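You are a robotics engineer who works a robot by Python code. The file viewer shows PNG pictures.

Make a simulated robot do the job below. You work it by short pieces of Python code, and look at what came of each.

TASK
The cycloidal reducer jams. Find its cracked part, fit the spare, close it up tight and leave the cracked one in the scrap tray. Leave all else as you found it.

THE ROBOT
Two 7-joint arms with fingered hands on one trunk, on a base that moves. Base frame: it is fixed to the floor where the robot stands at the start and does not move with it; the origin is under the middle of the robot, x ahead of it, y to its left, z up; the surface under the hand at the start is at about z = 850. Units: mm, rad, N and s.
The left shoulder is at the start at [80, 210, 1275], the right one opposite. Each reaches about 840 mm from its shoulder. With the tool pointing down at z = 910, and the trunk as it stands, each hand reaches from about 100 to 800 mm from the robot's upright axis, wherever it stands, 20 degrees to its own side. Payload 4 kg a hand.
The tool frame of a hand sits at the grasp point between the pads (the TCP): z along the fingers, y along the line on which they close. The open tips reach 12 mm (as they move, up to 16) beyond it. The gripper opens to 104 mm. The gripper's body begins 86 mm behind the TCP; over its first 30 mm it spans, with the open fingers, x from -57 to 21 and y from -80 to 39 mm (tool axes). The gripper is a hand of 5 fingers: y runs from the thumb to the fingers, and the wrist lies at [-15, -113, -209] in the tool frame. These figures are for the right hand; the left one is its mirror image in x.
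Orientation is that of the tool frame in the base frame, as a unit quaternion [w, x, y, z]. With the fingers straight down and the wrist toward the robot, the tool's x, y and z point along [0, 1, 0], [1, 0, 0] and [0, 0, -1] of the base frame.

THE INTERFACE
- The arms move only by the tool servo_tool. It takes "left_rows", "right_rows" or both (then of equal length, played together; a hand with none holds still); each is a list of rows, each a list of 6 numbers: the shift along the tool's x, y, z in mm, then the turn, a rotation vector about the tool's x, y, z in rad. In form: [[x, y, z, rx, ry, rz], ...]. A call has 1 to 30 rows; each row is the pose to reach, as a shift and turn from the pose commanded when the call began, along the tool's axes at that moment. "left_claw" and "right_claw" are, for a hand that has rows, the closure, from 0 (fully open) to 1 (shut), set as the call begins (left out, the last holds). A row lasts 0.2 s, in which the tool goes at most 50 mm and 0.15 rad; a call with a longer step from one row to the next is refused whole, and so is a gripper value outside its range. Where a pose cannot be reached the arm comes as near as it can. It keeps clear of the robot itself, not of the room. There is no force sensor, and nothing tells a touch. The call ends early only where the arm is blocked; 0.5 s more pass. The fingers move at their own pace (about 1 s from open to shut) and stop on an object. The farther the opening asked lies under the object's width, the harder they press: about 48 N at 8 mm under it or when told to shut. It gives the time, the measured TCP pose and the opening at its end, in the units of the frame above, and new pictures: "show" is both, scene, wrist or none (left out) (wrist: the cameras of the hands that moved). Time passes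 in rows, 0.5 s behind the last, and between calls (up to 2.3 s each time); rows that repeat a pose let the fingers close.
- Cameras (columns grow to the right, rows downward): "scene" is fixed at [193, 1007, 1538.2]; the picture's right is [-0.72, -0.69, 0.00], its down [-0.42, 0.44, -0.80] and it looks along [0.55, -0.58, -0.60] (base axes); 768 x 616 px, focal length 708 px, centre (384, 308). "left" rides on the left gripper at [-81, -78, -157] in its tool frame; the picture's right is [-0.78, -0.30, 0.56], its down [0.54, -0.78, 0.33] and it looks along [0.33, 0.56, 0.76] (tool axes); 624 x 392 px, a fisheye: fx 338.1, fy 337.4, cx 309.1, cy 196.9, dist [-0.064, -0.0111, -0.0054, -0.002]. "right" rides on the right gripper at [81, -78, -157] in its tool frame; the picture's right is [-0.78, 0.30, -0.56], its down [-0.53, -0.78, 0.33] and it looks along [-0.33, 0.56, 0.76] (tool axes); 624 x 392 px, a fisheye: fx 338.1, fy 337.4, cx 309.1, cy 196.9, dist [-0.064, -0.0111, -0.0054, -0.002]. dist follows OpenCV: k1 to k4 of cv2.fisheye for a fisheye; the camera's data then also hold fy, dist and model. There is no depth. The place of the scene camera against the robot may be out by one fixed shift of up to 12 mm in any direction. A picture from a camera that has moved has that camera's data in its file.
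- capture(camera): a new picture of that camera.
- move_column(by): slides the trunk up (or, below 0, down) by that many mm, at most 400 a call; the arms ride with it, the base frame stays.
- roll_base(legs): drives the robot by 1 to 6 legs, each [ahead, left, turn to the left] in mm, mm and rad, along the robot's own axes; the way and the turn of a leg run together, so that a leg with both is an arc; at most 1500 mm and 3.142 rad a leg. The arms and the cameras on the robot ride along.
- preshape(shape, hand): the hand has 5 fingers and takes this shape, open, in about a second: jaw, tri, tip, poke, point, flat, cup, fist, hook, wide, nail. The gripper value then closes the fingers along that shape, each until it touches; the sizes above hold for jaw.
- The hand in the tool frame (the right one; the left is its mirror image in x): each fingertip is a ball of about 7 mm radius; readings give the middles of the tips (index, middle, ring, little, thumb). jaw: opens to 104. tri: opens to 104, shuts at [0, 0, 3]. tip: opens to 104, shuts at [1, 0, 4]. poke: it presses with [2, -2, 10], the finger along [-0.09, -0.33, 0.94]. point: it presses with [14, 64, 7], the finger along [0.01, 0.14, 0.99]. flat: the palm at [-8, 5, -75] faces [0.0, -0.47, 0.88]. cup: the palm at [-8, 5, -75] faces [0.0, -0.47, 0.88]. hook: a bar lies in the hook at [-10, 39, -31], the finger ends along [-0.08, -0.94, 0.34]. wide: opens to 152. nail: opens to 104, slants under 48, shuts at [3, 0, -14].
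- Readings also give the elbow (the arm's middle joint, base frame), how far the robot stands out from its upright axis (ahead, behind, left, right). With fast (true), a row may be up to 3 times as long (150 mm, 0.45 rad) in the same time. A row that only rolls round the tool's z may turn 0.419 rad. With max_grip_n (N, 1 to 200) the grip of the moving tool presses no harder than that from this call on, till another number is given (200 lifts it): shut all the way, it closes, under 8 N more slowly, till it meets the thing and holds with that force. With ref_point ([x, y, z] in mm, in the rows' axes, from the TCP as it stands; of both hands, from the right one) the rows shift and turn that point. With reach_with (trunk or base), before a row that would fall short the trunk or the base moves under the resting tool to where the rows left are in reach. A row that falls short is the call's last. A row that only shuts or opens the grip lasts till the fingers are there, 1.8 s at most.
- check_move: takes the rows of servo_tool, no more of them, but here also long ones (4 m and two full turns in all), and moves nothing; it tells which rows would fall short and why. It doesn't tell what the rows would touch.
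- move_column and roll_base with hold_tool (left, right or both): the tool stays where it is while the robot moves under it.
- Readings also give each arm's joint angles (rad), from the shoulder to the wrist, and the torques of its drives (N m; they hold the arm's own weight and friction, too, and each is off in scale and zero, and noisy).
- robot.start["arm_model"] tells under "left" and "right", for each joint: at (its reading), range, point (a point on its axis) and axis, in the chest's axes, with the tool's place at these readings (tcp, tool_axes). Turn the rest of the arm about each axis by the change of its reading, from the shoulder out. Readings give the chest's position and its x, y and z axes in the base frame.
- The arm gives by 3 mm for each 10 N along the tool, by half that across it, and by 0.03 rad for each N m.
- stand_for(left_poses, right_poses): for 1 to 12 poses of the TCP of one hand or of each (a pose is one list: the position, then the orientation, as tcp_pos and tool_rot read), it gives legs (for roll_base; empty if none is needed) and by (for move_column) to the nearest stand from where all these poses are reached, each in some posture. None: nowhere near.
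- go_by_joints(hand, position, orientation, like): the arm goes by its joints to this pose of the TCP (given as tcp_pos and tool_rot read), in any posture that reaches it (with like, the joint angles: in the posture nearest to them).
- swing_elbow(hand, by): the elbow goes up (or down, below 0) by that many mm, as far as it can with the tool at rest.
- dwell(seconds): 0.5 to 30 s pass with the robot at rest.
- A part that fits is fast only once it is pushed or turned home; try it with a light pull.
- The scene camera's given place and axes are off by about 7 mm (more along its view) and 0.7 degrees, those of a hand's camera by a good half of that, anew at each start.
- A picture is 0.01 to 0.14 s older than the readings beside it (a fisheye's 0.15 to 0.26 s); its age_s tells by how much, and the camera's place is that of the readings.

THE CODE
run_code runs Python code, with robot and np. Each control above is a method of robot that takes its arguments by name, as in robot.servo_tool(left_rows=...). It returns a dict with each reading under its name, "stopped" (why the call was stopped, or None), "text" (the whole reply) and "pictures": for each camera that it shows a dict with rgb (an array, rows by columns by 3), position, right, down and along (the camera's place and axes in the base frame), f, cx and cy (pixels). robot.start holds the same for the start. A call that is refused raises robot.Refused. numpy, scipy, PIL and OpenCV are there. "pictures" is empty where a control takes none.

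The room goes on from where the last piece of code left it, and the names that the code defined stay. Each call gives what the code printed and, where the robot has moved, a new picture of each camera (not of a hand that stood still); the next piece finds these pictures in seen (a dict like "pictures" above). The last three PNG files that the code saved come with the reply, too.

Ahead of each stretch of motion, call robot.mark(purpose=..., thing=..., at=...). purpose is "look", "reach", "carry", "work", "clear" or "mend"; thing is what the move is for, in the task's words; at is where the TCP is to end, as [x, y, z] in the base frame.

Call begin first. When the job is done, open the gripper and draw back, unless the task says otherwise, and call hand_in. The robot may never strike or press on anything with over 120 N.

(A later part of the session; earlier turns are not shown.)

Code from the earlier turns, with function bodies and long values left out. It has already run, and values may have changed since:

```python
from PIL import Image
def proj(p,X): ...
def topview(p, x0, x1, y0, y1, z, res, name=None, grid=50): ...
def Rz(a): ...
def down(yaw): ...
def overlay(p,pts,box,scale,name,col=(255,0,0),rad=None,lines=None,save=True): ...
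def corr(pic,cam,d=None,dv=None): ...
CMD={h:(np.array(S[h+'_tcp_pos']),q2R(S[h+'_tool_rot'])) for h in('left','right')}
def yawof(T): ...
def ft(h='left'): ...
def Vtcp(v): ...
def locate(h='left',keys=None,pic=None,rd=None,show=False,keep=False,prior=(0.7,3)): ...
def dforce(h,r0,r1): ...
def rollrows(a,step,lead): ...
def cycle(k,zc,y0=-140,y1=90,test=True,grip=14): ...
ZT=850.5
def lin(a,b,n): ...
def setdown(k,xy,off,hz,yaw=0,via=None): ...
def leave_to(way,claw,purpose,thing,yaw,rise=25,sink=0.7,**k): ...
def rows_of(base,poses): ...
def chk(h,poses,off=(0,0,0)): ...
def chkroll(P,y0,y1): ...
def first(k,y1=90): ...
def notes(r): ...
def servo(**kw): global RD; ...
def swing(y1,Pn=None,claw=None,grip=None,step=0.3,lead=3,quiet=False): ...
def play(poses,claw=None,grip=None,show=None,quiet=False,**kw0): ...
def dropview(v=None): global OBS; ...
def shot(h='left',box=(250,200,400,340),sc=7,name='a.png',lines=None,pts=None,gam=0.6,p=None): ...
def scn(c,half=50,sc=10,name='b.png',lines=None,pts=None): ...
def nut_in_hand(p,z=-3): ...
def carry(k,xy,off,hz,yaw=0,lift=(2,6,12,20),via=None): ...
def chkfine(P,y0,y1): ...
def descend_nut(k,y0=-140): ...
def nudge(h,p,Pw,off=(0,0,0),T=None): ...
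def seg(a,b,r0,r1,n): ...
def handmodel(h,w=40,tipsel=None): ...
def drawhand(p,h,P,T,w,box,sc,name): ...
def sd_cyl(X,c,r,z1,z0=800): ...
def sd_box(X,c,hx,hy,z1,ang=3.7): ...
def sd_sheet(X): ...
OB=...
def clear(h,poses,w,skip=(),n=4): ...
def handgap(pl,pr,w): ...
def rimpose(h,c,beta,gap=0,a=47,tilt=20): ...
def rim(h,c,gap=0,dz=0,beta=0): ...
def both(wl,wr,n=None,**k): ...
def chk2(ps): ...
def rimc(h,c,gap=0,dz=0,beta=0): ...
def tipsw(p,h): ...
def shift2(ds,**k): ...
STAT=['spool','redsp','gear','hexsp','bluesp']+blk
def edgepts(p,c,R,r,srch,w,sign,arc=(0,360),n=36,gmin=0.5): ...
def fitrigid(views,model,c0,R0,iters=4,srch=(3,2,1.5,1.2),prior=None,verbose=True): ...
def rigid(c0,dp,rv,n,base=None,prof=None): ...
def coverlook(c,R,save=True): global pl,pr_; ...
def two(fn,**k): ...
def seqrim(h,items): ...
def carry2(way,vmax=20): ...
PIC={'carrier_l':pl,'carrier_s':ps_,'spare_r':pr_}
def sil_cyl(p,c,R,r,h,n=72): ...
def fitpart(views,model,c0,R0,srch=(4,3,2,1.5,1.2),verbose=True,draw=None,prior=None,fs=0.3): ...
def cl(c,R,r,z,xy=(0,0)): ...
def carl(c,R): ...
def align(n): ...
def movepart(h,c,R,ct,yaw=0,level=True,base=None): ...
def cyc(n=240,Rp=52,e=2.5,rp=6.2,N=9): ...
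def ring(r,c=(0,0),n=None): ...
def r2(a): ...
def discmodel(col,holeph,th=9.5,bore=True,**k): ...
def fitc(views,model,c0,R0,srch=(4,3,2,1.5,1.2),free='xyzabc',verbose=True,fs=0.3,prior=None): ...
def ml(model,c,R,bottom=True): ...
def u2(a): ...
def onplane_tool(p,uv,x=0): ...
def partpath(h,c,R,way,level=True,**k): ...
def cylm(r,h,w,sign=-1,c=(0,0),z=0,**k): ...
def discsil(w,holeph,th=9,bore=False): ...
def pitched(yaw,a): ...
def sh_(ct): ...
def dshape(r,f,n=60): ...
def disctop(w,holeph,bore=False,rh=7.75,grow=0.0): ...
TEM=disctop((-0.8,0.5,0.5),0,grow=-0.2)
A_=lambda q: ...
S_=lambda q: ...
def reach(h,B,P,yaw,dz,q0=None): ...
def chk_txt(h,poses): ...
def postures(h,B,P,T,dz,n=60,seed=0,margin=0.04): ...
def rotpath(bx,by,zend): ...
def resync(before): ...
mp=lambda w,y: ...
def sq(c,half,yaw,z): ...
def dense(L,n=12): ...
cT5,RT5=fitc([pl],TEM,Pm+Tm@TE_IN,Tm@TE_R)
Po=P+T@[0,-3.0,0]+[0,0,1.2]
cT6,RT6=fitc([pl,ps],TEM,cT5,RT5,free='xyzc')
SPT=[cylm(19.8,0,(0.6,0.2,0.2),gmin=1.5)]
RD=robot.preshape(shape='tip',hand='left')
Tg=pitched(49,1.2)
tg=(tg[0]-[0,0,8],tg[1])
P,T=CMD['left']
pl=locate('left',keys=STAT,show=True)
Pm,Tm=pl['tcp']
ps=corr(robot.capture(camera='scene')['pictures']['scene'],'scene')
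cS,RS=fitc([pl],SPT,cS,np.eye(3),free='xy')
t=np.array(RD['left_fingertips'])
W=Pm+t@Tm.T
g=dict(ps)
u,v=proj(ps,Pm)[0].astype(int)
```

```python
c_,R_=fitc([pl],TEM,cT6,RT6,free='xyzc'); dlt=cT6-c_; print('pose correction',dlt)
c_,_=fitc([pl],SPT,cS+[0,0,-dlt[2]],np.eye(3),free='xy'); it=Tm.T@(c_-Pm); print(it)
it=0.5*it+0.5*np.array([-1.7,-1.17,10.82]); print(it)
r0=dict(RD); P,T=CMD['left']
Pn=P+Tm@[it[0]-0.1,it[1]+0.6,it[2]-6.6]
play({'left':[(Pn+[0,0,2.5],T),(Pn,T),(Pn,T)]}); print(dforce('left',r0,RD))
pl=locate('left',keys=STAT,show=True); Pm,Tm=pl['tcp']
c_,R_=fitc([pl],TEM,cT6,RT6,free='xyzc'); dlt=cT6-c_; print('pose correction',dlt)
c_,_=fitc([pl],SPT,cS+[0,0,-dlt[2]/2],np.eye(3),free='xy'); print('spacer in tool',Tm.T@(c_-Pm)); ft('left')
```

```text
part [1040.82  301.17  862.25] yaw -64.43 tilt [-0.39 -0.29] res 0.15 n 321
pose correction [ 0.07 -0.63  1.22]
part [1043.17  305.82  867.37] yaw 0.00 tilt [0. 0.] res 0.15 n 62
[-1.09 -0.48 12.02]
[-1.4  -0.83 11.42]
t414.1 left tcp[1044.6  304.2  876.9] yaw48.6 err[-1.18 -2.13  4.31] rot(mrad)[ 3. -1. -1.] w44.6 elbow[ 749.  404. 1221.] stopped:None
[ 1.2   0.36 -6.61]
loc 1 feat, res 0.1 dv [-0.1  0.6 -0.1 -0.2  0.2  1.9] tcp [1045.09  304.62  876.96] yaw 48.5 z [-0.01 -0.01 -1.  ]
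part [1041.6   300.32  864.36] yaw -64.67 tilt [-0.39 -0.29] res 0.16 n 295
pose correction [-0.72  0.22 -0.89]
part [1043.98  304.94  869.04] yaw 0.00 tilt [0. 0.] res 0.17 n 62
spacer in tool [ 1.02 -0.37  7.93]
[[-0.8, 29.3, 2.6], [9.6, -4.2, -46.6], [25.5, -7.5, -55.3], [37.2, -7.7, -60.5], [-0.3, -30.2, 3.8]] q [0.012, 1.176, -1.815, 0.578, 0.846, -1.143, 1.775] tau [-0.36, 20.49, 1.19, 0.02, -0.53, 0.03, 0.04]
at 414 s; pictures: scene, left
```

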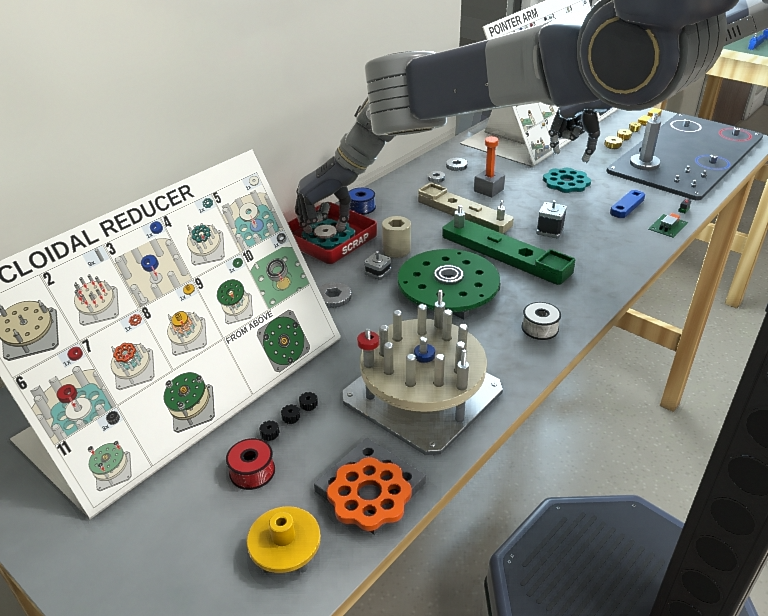

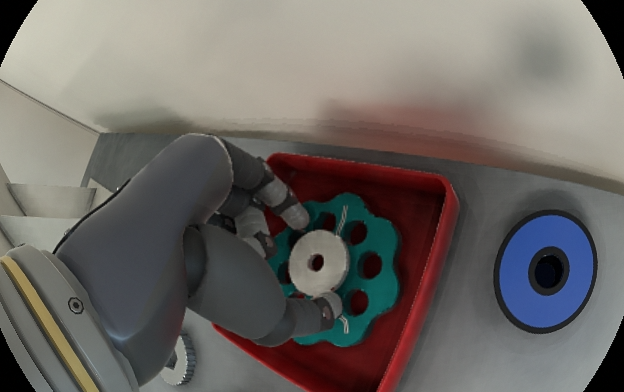

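```python
P,T=CMD['left']
Pn=P+Tm@[1.2,0.1,0]+[0,0,2.5]
play({'left':[(Pn+[0,0,1.0],T),(Pn,T)]},quiet=True); print(dforce('left',r0,RD))
play({'left':[(Pn,T)]*6},claw=1.0,grip=5); print(dforce('left',r0,RD)); ft('left')
pl=locate('left',keys=STAT,show=True); Pm,Tm=pl['tcp']; ps=corr(robot.capture(camera='scene')['pictures']['scene'],'scene')
c_,R_=fitc([pl],TEM,cT6,RT6,free='xyzc'); dlt=cT6-c_; print('pose correction',dlt)
cS2,_=fitc([pl],SPT,cS+[0,0,-dlt[2]/2],np.eye(3),free='xy'); print('spacer in tool',Tm.T@(cS2-Pm))
t=np.array(RD['left_fingertips']); W=Pm+t@Tm.T
g=dict(pl); g['rgb']=(255*(pl['rgb']/255.)**0.7).astype(np.uint8)
overlay(g,None,(240,170,420,350),5.5,'a.png',col=(0,255,0),lines=ml(SPT,cS2,RS))
g=dict(ps); g['rgb']=(255*(ps['rgb']/255.)**0.6).astype(np.uint8); u,v=proj(ps,Pm)[0].astype(int)
overlay(g,None,(u-40,v-40,u+40,v+30),12,'s.png');
```

```text
[ 0.06 -0.06 -4.62]
t417.0 left tcp[1043.9  305.9  878.2] yaw48.7 err[-1.04 -1.3   3.11] rot(mrad)[ 4.  1. -0.] w26.7 elbow[ 751.  408. 1223.] stopped:None
[ 0.06 -0.6  -7.79]
[[-0.3, 18.0, 3.7], [9.3, -3.5, -56.6], [24.3, -6.5, -62.5], [36.2, -6.0, -69.0], [0.3, -19.3, 0.8]] q [0.021, 1.18, -1.815, 0.593, 0.843, -1.15, 1.778] tau [-0.48, 19.5, 1.33, 0.71, -0.08, 0.1, -0.02]
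no features
part [1040.94  300.75  863.04] yaw -64.64 tilt [-0.39 -0.29] res 0.14 n 313
pose correction [-0.06 -0.21  0.42]
part [1043.48  305.17  868.38] yaw 0.00 tilt [0. 0.] res 0.14 n 39
spacer in tool [-0.21 -0.66  9.83]
at 417 s; pictures: scene, left, a.png, s.png
```

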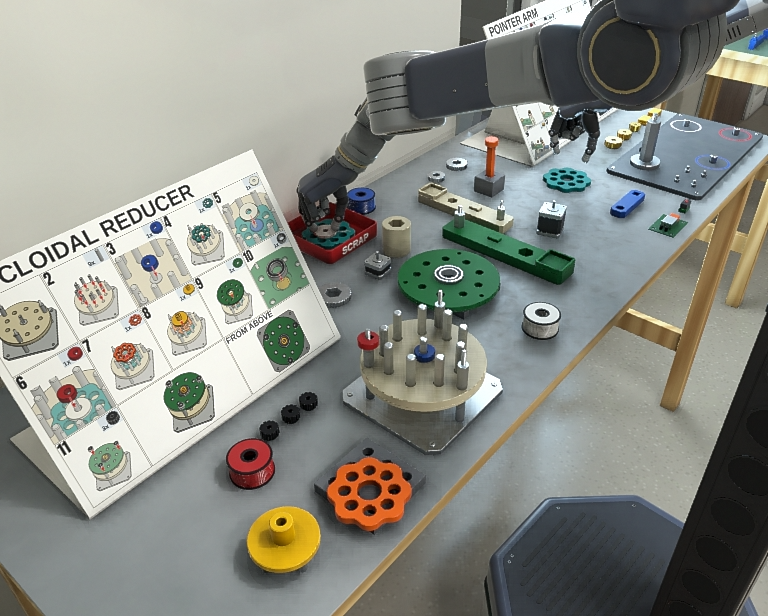

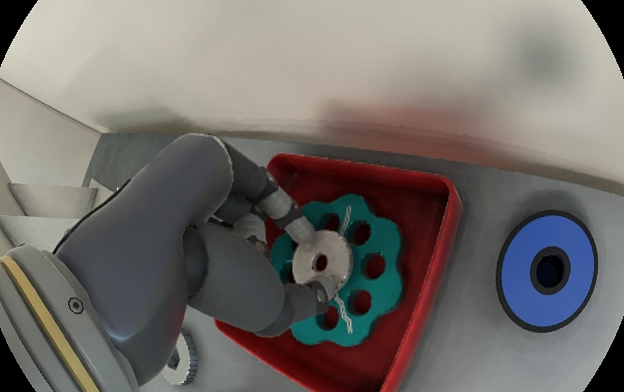

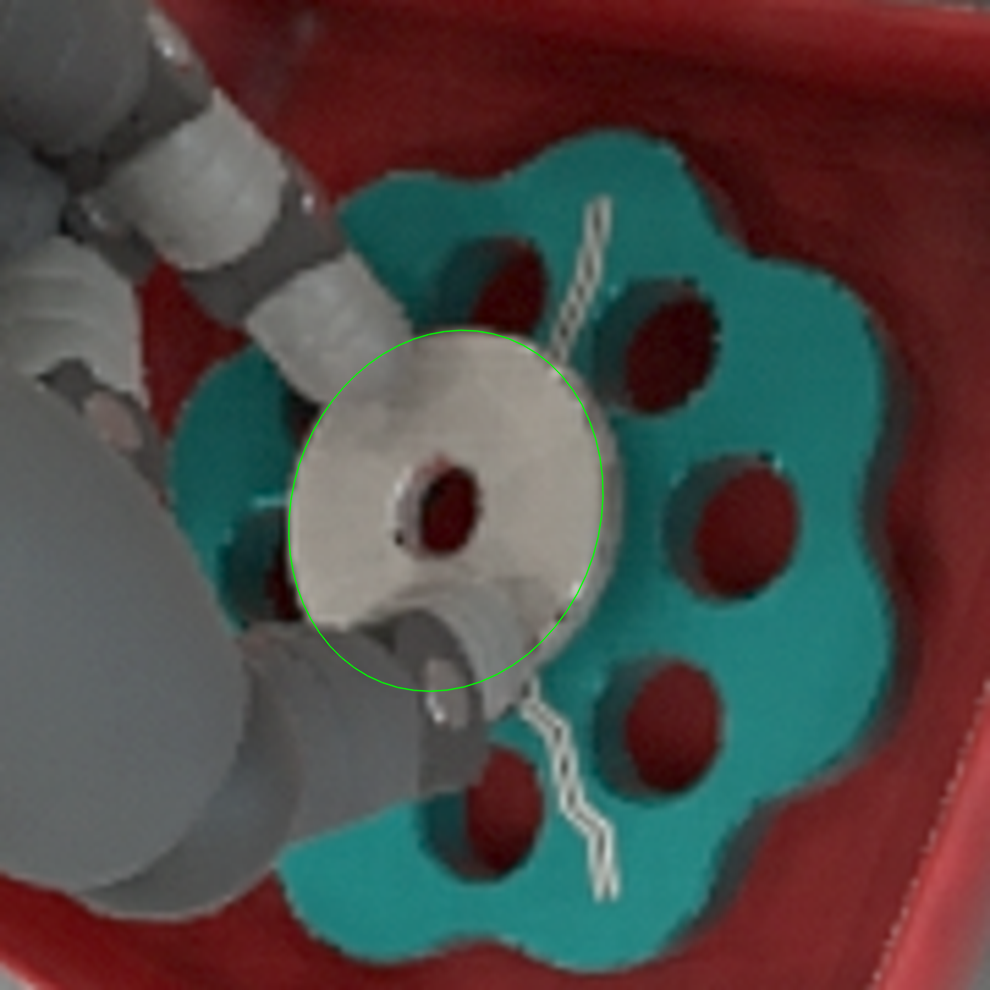

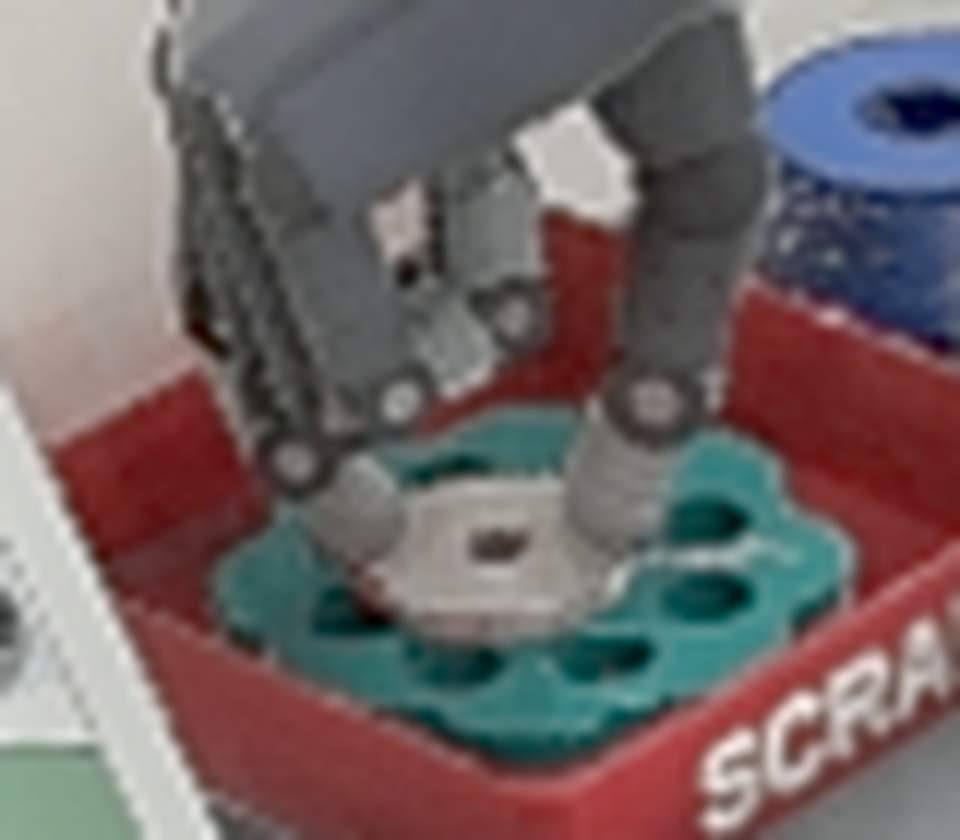

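```python
P,T=CMD['left']
robot.mark(purpose='carry',thing='white spacer',at=list(P+[0,0,12]))
play({'left':[(P+[0,0,4],T),(P+[0,0,12],T),(P+[0,0,12],T)]}); ft('left')
pl=locate('left',keys=STAT,show=True); Pm,Tm=pl['tcp']; ps=corr(robot.capture(camera='scene')['pictures']['scene'],'scene')
g=dict(pl); g['rgb']=(255*(pl['rgb']/255.)**0.7).astype(np.uint8)
overlay(g,None,(240,170,420,350),5.5,'a.png')
g=dict(ps); g['rgb']=(255*(ps['rgb']/255.)**0.6).astype(np.uint8); u,v=proj(ps,Pm)[0].astype(int)
overlay(g,None,(u-40,v-35,u+40,v+35),12,'s.png');
```

```text
t418.1 left tcp[1044.2  306.8  888.3] yaw48.7 err[-0.74 -0.4   1.21] rot(mrad)[ 2.  1. -0.] w24.4 elbow[ 754.  414. 1226.] stopped:None
[[0.3, 17.1, 3.7], [8.6, -3.1, -55.1], [24.8, -4.7, -62.0], [36.8, -7.1, -68.0], [-0.1, -19.1, 2.8]] q [0.045, 1.199, -1.81, 0.642, 0.84, -1.178, 1.78] tau [0.25, 23.61, 1.64, 0.68, -0.9, -0.14, 0.1]
loc 1 feat, res 0.1 dv [ 0.2 -0.6 -0.1  0.3  0.3 -1.7] tcp [1043.69  306.49  888.38] yaw 48.8 z [-0.01 -0.01 -1.  ]
at 418 s; pictures: scene, left, a.png, s.png
```

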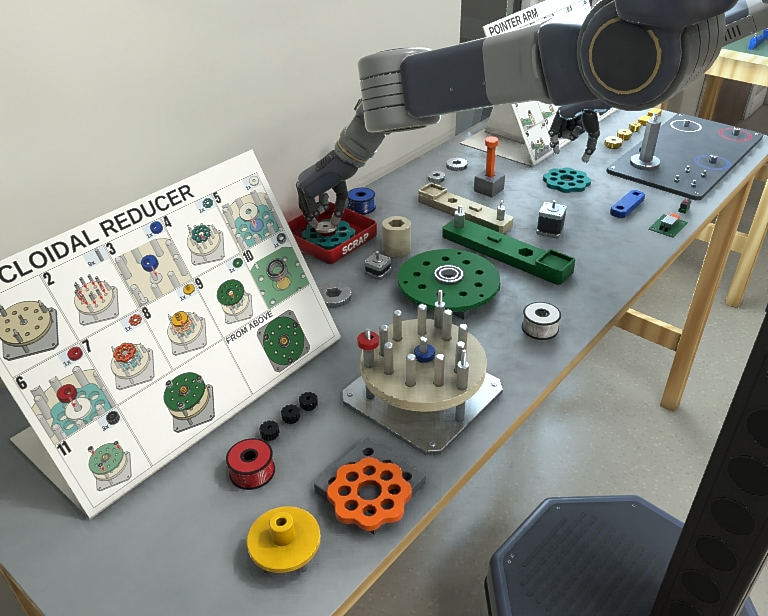

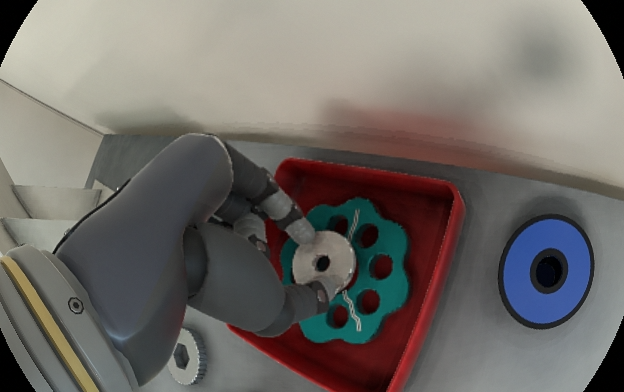

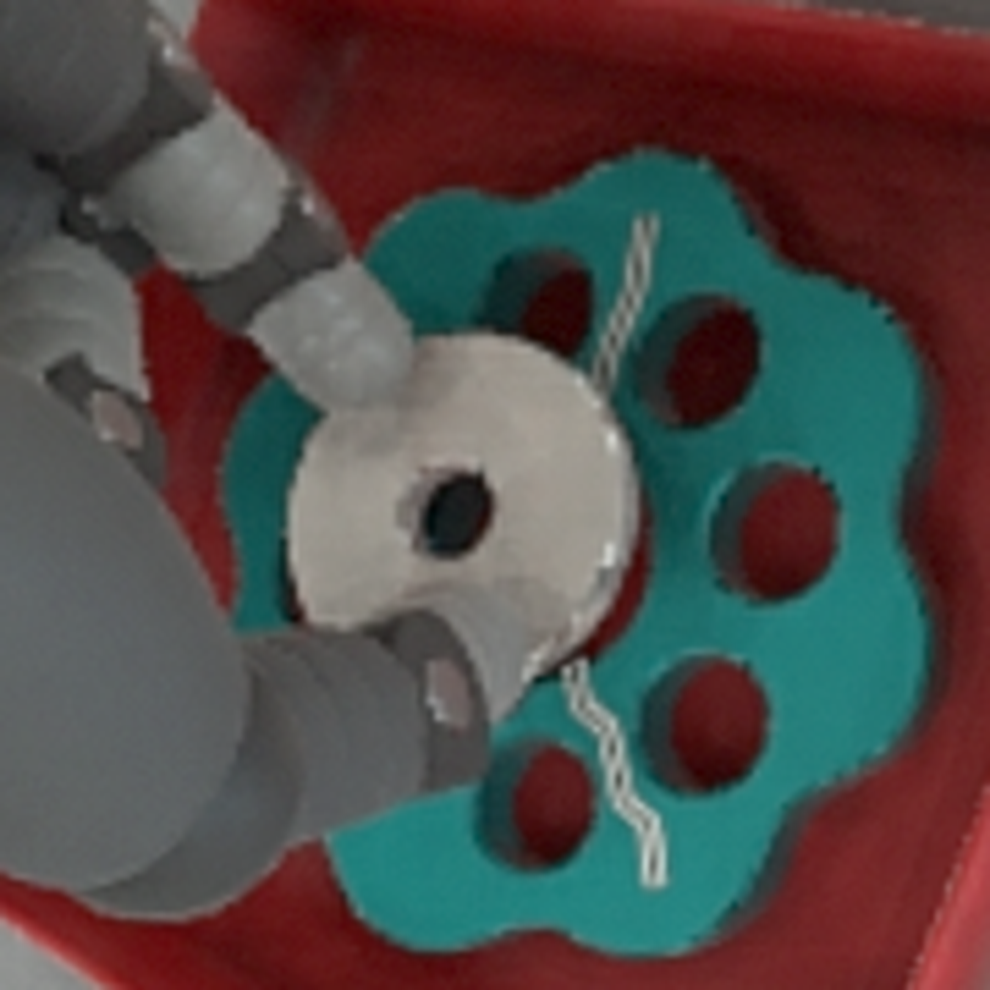

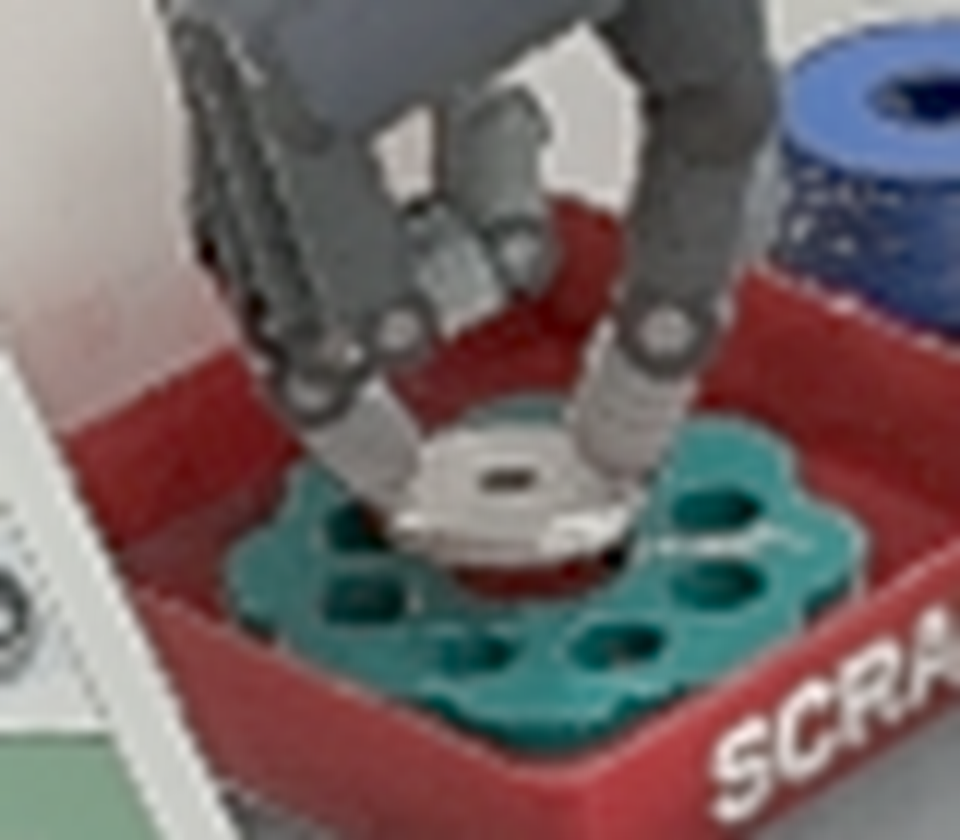

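```python
X,U=ring(5.7)
SPM=[cylm(19.8,5,(0.6,0.2,0.2),gmin=1.5),dict(X=X,U=-U,z=0,h=5,w=(0.3,0.4,0.3),sign=-1,gmin=2)]
SPM=[cylm(19.8,5,(0.6,0.2,0.2),gmin=1.5),dict(X=X,U=-U,z=0,h=5,w=(0.3,0.4,0.3),sign=-1,gmin=2)]
cS3,RS3=fitc([pl,ps],SPM,Pm+Tm@[-0.2,-0.7,10],np.eye(3),free='xyzab',srch=(3,2,1.5,1.2,1.2)); print(Tm.T@(cS3-Pm),np.degrees(Tm.T@RS3[:,2]))
PIC['sp_grip_l']=pl
g=dict(pl); g['rgb']=(255*(pl['rgb']/255.)**0.7).astype(np.uint8)
overlay(g,None,(275,215,375,315),8,'b.png',lines=ml(SPM,cS3,RS3),col=(0,255,0))
P,T=CMD['left']
robot.mark(purpose='carry',thing='white spacer',at=[648,484,942])
play({'left':[(P+[0,0,8],T),(P+[-2,0,24],T),(P+[-6,0,40],T),(P+[-6,0,40],T)]}); ft('left')
pl=locate('left',keys=STAT,show=True); Pm2,Tm2=pl['tcp']; ps=corr(robot.capture(camera='scene')['pictures']['scene'],'scene')
cS4,RS4=fitc([pl,ps],SPM,Pm2+Tm2@Tm.T@(cS3-Pm),Tm2@Tm.T@RS3,free='xyzab',srch=(3,2,1.5,1.2,1.2)); Pm,Tm=Pm2,Tm2; print(Tm.T@(cS4-Pm),np.degrees(Tm.T@RS4[:,2]))
g=dict(pl); g['rgb']=(255*(pl['rgb']/255.)**0.7).astype(np.uint8)
overlay(g,None,(275,215,375,315),8,'a.png',lines=ml(SPM,cS4,RS4),col=(0,255,0))
g=dict(ps); g['rgb']=(255*(ps['rgb']/255.)**0.7).astype(np.uint8); u,v=proj(ps,Pm)[0].astype(int)
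overlay(g,None,(u-30,v-25,u+30,v+25),15,'s.png');
```

```text
part [1043.47  304.79  878.27] yaw 0.10 tilt [ 4.22 -3.33] res 0.14 n 101
[-0.99 -1.24 10.13] [ -5.13  -0.79 -57.06]
t419.2 left tcp[1037.6  305.2  930.9] yaw48.7 err[-1.34 -2.    3.81] rot(mrad)[ 1. -1. -0.] w24.4 elbow[ 756.  437. 1256.] stopped:None
[[-0.7, 16.8, 3.9], [9.0, -3.0, -53.3], [24.6, -4.6, -61.0], [36.0, -8.3, -67.5], [-0.1, -19.1, 2.8]] q [0.119, 1.292, -1.836, 0.815, 0.88, -1.272, 1.812] tau [-0.56, 22.72, 2.31, 0.08, -0.75, -0.14, -0.03]
loc 1 feat, res 0.08 dv [-0.3  0.1  0.3 -0.1 -1.5  0.1] tcp [1037.86  305.04  930.57] yaw 48.7 z [-0.01 -0.01 -1.  ]
part [1037.84  303.85  918.96] yaw 0.17 tilt [ 5.78 -5.4 ] res 0.11 n 99
[-0.77 -0.7  11.62] [ -7.88  -1.24 -56.74]
at 419 s; pictures: scene, left, b.png, a.png, s.png
```

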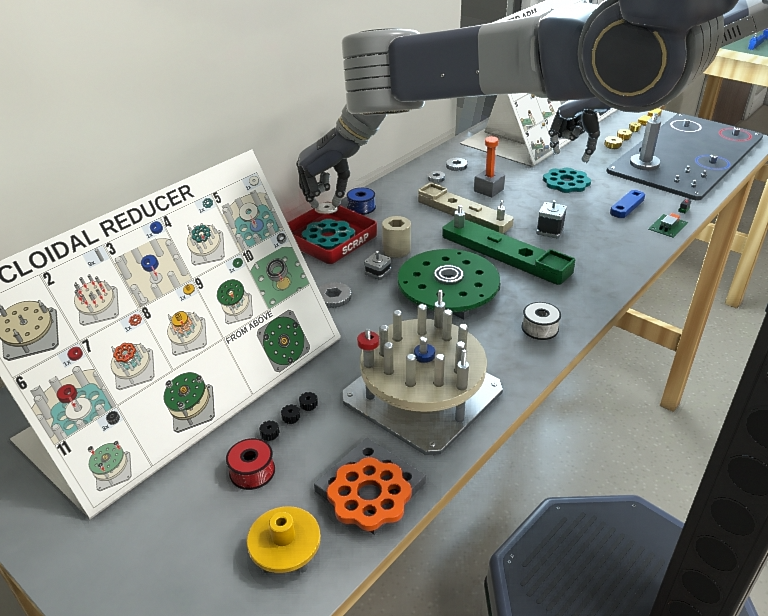

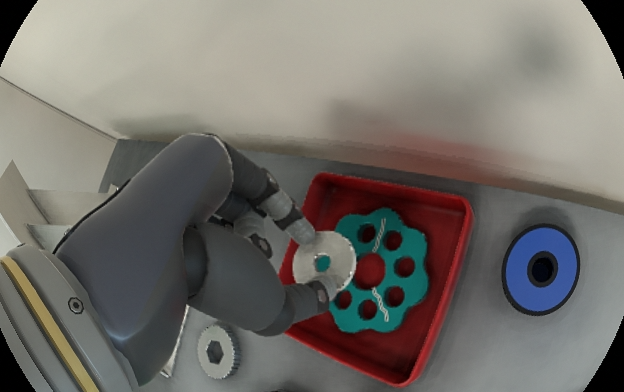

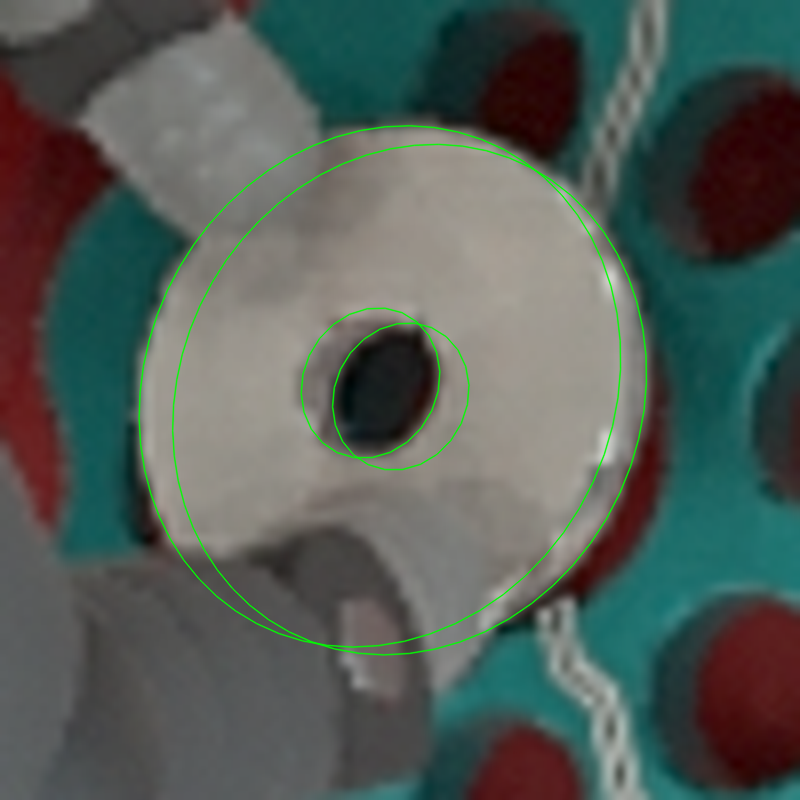

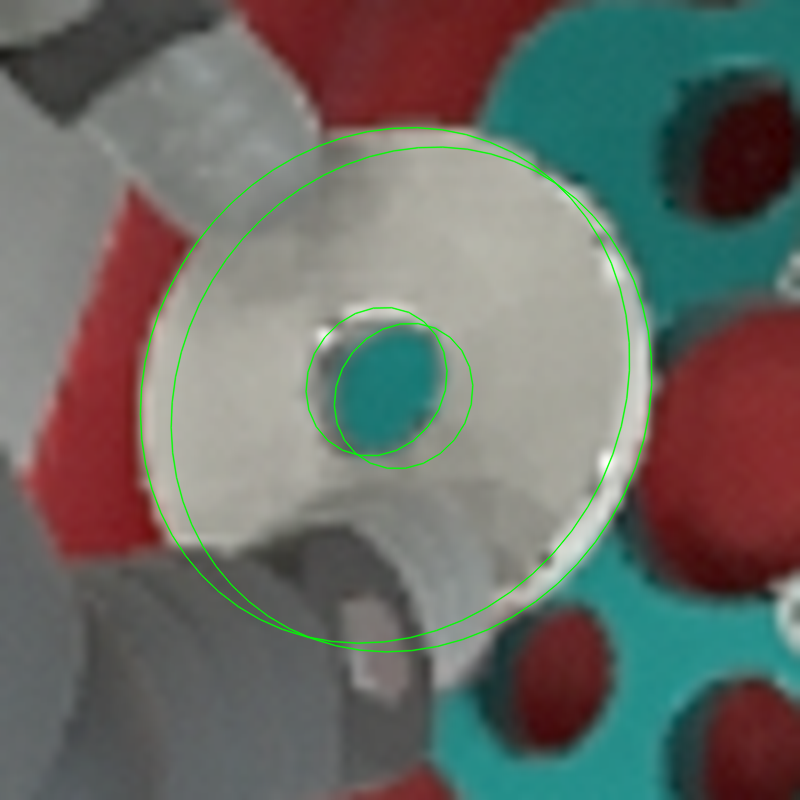

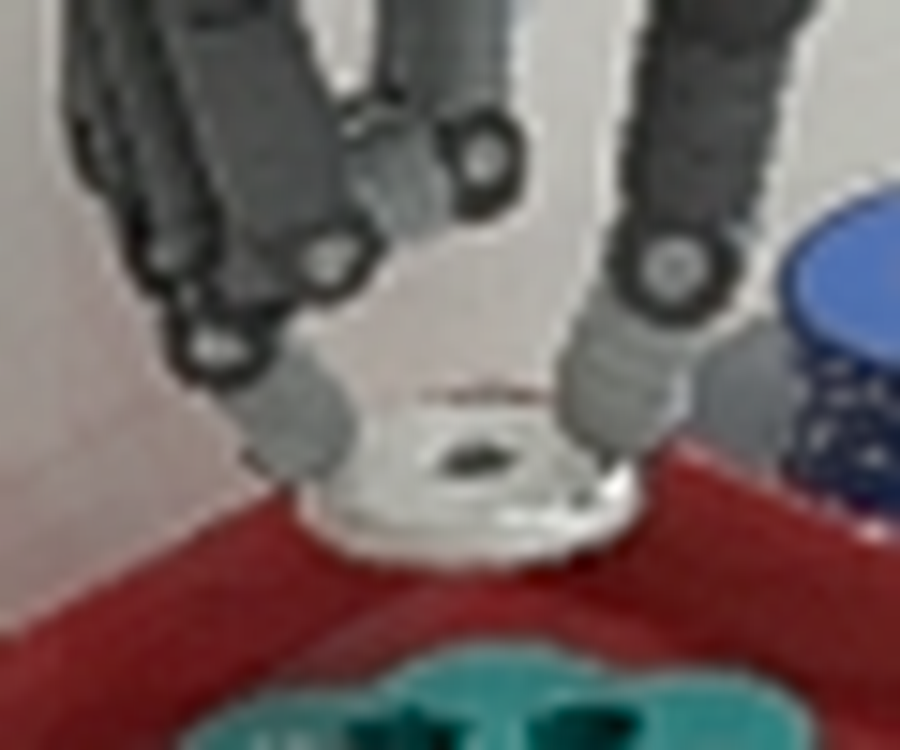

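```python
p0=pl
RD=robot.dwell(seconds=2); ft('left')
pl=locate('left',keys=STAT,show=True); Pm,Tm=pl['tcp']; ps=corr(robot.capture(camera='scene')['pictures']['scene'],'scene')
cS5,RS5=fitc([pl,ps],SPM,cS4,RS4,free='xyzab',srch=(3,2,1.5,1.2,1.2)); print(Tm.T@(cS5-Pm),np.degrees(Tm.T@RS5[:,2]))
a=np.array(Image.fromarray(p0['rgb']).crop((280,220,370,305)).resize((630,595),Image.LANCZOS)); b=np.array(Image.fromarray(pl['rgb']).crop((280,220,370,305)).resize((630,595),Image.LANCZOS))
Image.fromarray(np.hstack([a,b])).save('a.png')
```

```text
[[-0.7, 16.8, 3.9], [9.0, -3.0, -53.3], [24.6, -4.6, -61.0], [36.0, -8.3, -67.5], [-0.1, -19.1, 2.8]] q [0.117, 1.292, -1.836, 0.813, 0.88, -1.272, 1.81] tau [-0.03, 23.18, 2.19, 0.32, -0.86, -0.11, 0.04]
loc 1 feat, res 0.06 dv [-0.2  0.   0.3 -0.  -1.1  0. ] tcp [1037.78  304.96  930.15] yaw 48.7 z [-0.01 -0.01 -1.  ]
part [1037.68  303.8   918.46] yaw 0.20 tilt [ 5.57 -5.71] res 0.10 n 107
[-0.73 -0.73 11.7 ] [ -7.8   -1.66 -56.74]
at 421 s; pictures: scene, a.png
```

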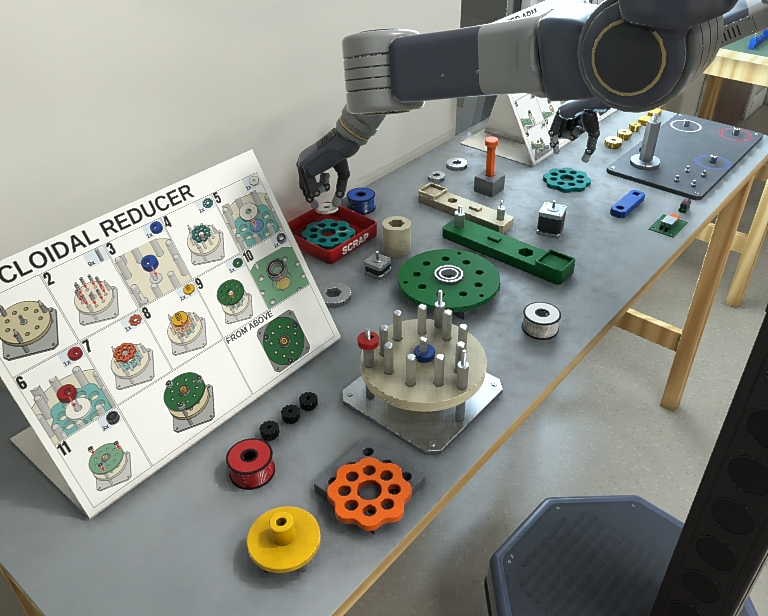

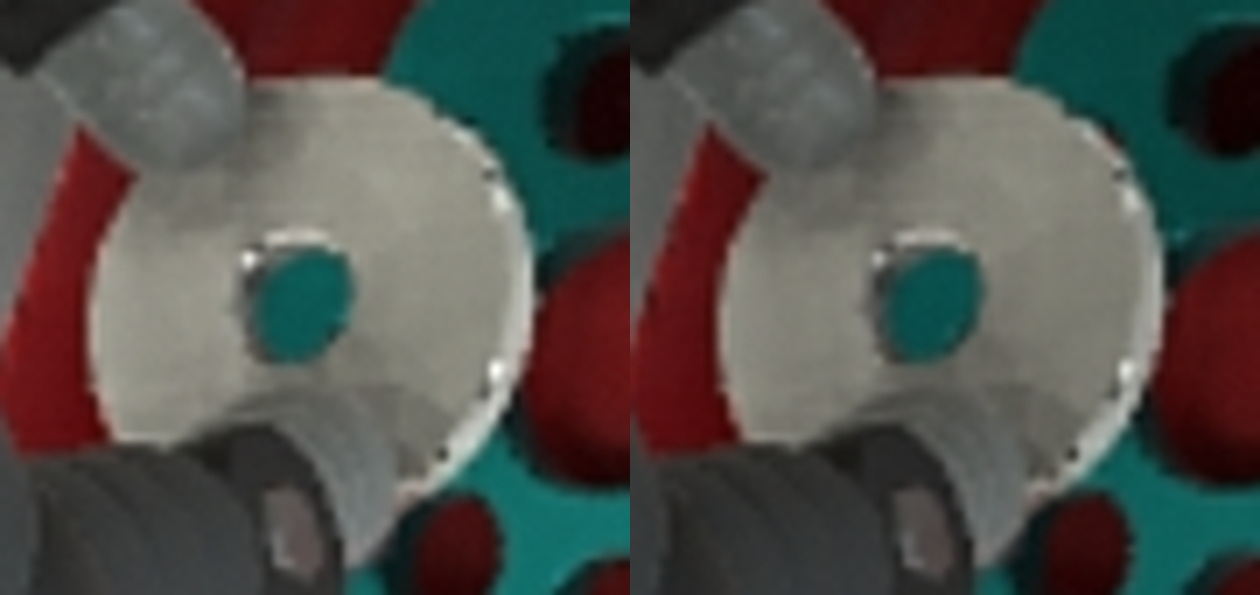

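```python
SP_IN=Tm.T@(cS5-Pm); SP_N=Tm.T@RS5[:,2]
pr=locate('right',keys=STAT,show=True)
SPR=disctop((-0.8,0.5,0.5),0,bore=True,grow=-0.2)
cN,RN=fitc([pr,ps],SPR,(841.7,-176.4,859),Rz(6.4),free='xyzc')
fitc([pr],SPR,(841.7,-176.4,859),Rz(6.4),free='xyc'); fitc([ps],SPR,(841.7,-176.4,859),Rz(6.4),free='xyc')
im=topview(pr,680,1020,-340,0,ZT,0.36,'a.png')
B0=(258,171,0.3)
for dz in (105,55):
    for nm,P_,y in (('spare',(827,-184,863),29),('red low',(643,466,929),71.3),('red high',(643,466,1000),71.3)):
        o=postures('right',B0,P_,down(y),dz,n=30); o=[q for q in o if q[2]<-1.2 and abs(q[4])<1.6]
        print(dz,nm,len(o),[q.round(2).tolist() for q in o[:1]+o[-1:]])
print(RD['right_joint angles'])
```

```text
no features
part [ 843.54 -176.5   859.59] yaw 6.60 tilt [0. 0.] res 0.09 n 712
part [ 843.85 -176.64  859.  ] yaw 6.58 tilt [0. 0.] res 0.08 n 428
part [ 843.64 -178.05  859.  ] yaw 7.52 tilt [0. 0.] res 0.08 n 302
105 spare 3 [[0.94, 0.83, -1.33, 0.74, 1.46, -0.73, -1.01], [0.9, 1.11, -2.06, 0.74, -0.78, 0.46, 1.97]]
105 red low 1 [[-0.51, 0.98, -1.36, 0.78, 0.93, -0.65, 0.11], [-0.51, 0.98, -1.36, 0.78, 0.93, -0.65, 0.11]]
105 red high 3 [[-0.47, 1.4, -1.99, 0.97, 1.4, -0.51, 0.41], [-0.43, 1.1, -1.42, 0.97, 0.97, -0.79, 0.23]]
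55 spare 3 [[1.04, 0.92, -1.45, 0.93, 1.44, -0.78, -0.82], [0.9, 1.33, -2.29, 0.93, -0.5, 0.39, 1.97]]
55 red low 2 [[-0.49, 1.36, -2.0, 0.93, 1.39, -0.48, 0.4], [-0.45, 1.08, -1.44, 0.93, 0.97, -0.74, 0.21]]
55 red high 2 [[-0.42, 1.46, -1.87, 1.06, 1.37, -0.64, 0.41], [-0.47, 1.57, -2.07, 1.06, -1.59, 0.52, -2.71]]
[1.438, 1.337, -2.166, 1.717, 0.726, -0.471, 0.716]
at 421 s; pictures: a.png
```

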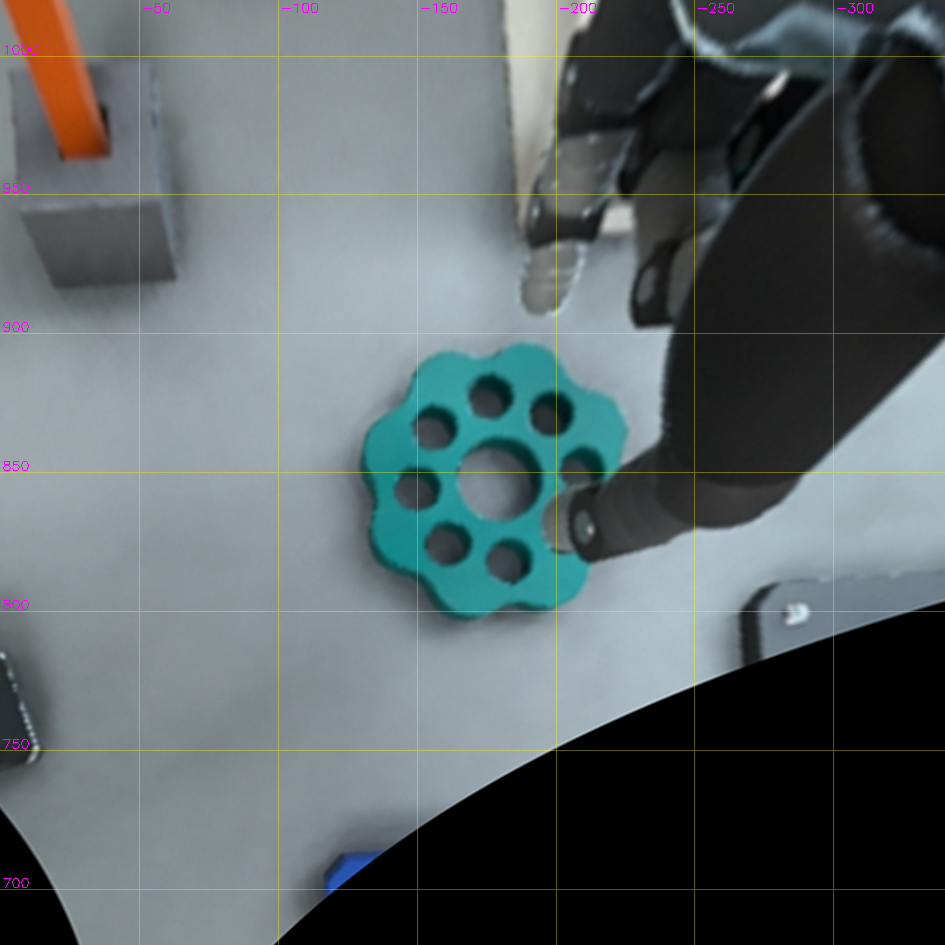

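```python
import inspect
for cam in ['scene','left','right']:
    r=robot.capture(camera=cam)
    Image.fromarray(r['pictures'][cam]['rgb']).resize((1248,784) if cam!='scene' else (1152,924),Image.LANCZOS).save(cam+'_.png')
print(r['text'][:3000])
print(RD['text'][:3000])
print({h:(CMD[h][0].round(1),yawof(CMD[h][1])) for h in CMD})
print(list(OB.keys()))
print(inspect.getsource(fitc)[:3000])
```

```text
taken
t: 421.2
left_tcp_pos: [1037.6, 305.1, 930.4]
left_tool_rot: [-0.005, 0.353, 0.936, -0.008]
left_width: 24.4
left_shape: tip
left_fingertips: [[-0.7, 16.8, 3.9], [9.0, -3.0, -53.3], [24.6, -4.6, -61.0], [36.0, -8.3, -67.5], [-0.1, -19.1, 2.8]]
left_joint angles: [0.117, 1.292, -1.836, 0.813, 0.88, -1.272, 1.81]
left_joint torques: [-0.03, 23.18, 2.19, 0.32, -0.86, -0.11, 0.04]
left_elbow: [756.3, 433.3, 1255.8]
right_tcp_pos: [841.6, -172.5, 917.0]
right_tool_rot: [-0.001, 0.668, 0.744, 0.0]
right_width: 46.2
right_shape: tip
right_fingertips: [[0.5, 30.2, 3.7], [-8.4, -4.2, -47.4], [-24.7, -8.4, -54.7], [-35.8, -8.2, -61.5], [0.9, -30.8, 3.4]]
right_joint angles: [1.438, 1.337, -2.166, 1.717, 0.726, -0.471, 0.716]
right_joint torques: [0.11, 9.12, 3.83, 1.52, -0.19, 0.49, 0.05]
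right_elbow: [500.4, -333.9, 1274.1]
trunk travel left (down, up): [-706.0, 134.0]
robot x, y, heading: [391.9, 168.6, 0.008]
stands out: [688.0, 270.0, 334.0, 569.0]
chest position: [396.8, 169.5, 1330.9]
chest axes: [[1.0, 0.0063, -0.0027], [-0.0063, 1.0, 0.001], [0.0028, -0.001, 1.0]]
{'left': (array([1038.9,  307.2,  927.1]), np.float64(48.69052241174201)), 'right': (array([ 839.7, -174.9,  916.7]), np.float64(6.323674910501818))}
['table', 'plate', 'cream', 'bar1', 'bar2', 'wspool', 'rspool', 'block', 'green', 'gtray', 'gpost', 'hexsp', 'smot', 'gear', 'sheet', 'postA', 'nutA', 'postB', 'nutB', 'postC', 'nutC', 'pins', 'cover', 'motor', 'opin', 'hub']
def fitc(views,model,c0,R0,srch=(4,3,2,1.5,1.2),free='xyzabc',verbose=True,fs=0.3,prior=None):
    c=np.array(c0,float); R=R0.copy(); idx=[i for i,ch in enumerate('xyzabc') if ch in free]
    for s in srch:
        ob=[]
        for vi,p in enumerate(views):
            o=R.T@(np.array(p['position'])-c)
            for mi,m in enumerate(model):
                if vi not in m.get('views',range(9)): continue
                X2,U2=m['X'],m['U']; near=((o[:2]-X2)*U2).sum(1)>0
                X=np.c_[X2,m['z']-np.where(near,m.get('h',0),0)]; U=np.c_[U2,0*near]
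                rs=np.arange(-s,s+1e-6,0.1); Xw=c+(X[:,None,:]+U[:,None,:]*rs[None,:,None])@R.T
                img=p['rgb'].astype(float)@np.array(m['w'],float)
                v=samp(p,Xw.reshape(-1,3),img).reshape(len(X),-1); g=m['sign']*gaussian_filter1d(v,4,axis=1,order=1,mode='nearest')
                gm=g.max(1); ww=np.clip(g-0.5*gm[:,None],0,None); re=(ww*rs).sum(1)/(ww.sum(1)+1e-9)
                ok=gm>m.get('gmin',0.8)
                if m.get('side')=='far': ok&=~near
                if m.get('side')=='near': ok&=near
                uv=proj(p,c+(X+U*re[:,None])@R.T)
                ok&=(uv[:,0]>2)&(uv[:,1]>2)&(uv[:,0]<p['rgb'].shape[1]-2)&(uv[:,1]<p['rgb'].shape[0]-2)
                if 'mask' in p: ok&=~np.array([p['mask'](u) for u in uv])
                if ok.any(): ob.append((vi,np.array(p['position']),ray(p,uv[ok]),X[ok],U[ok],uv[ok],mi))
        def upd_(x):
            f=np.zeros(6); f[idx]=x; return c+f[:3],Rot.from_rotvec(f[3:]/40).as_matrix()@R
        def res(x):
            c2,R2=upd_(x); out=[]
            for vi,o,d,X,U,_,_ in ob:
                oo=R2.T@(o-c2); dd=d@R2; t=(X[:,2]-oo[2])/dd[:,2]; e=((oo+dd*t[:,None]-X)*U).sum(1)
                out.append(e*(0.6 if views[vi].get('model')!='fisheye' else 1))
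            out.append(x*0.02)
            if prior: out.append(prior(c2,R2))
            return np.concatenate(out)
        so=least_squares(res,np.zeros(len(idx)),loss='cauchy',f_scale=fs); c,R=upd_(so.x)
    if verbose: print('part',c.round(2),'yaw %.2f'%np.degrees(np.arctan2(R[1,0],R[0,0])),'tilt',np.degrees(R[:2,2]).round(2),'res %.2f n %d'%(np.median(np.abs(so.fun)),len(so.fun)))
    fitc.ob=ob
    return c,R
at 421 s; pictures: scene_.png, left_.png, right_.png
```

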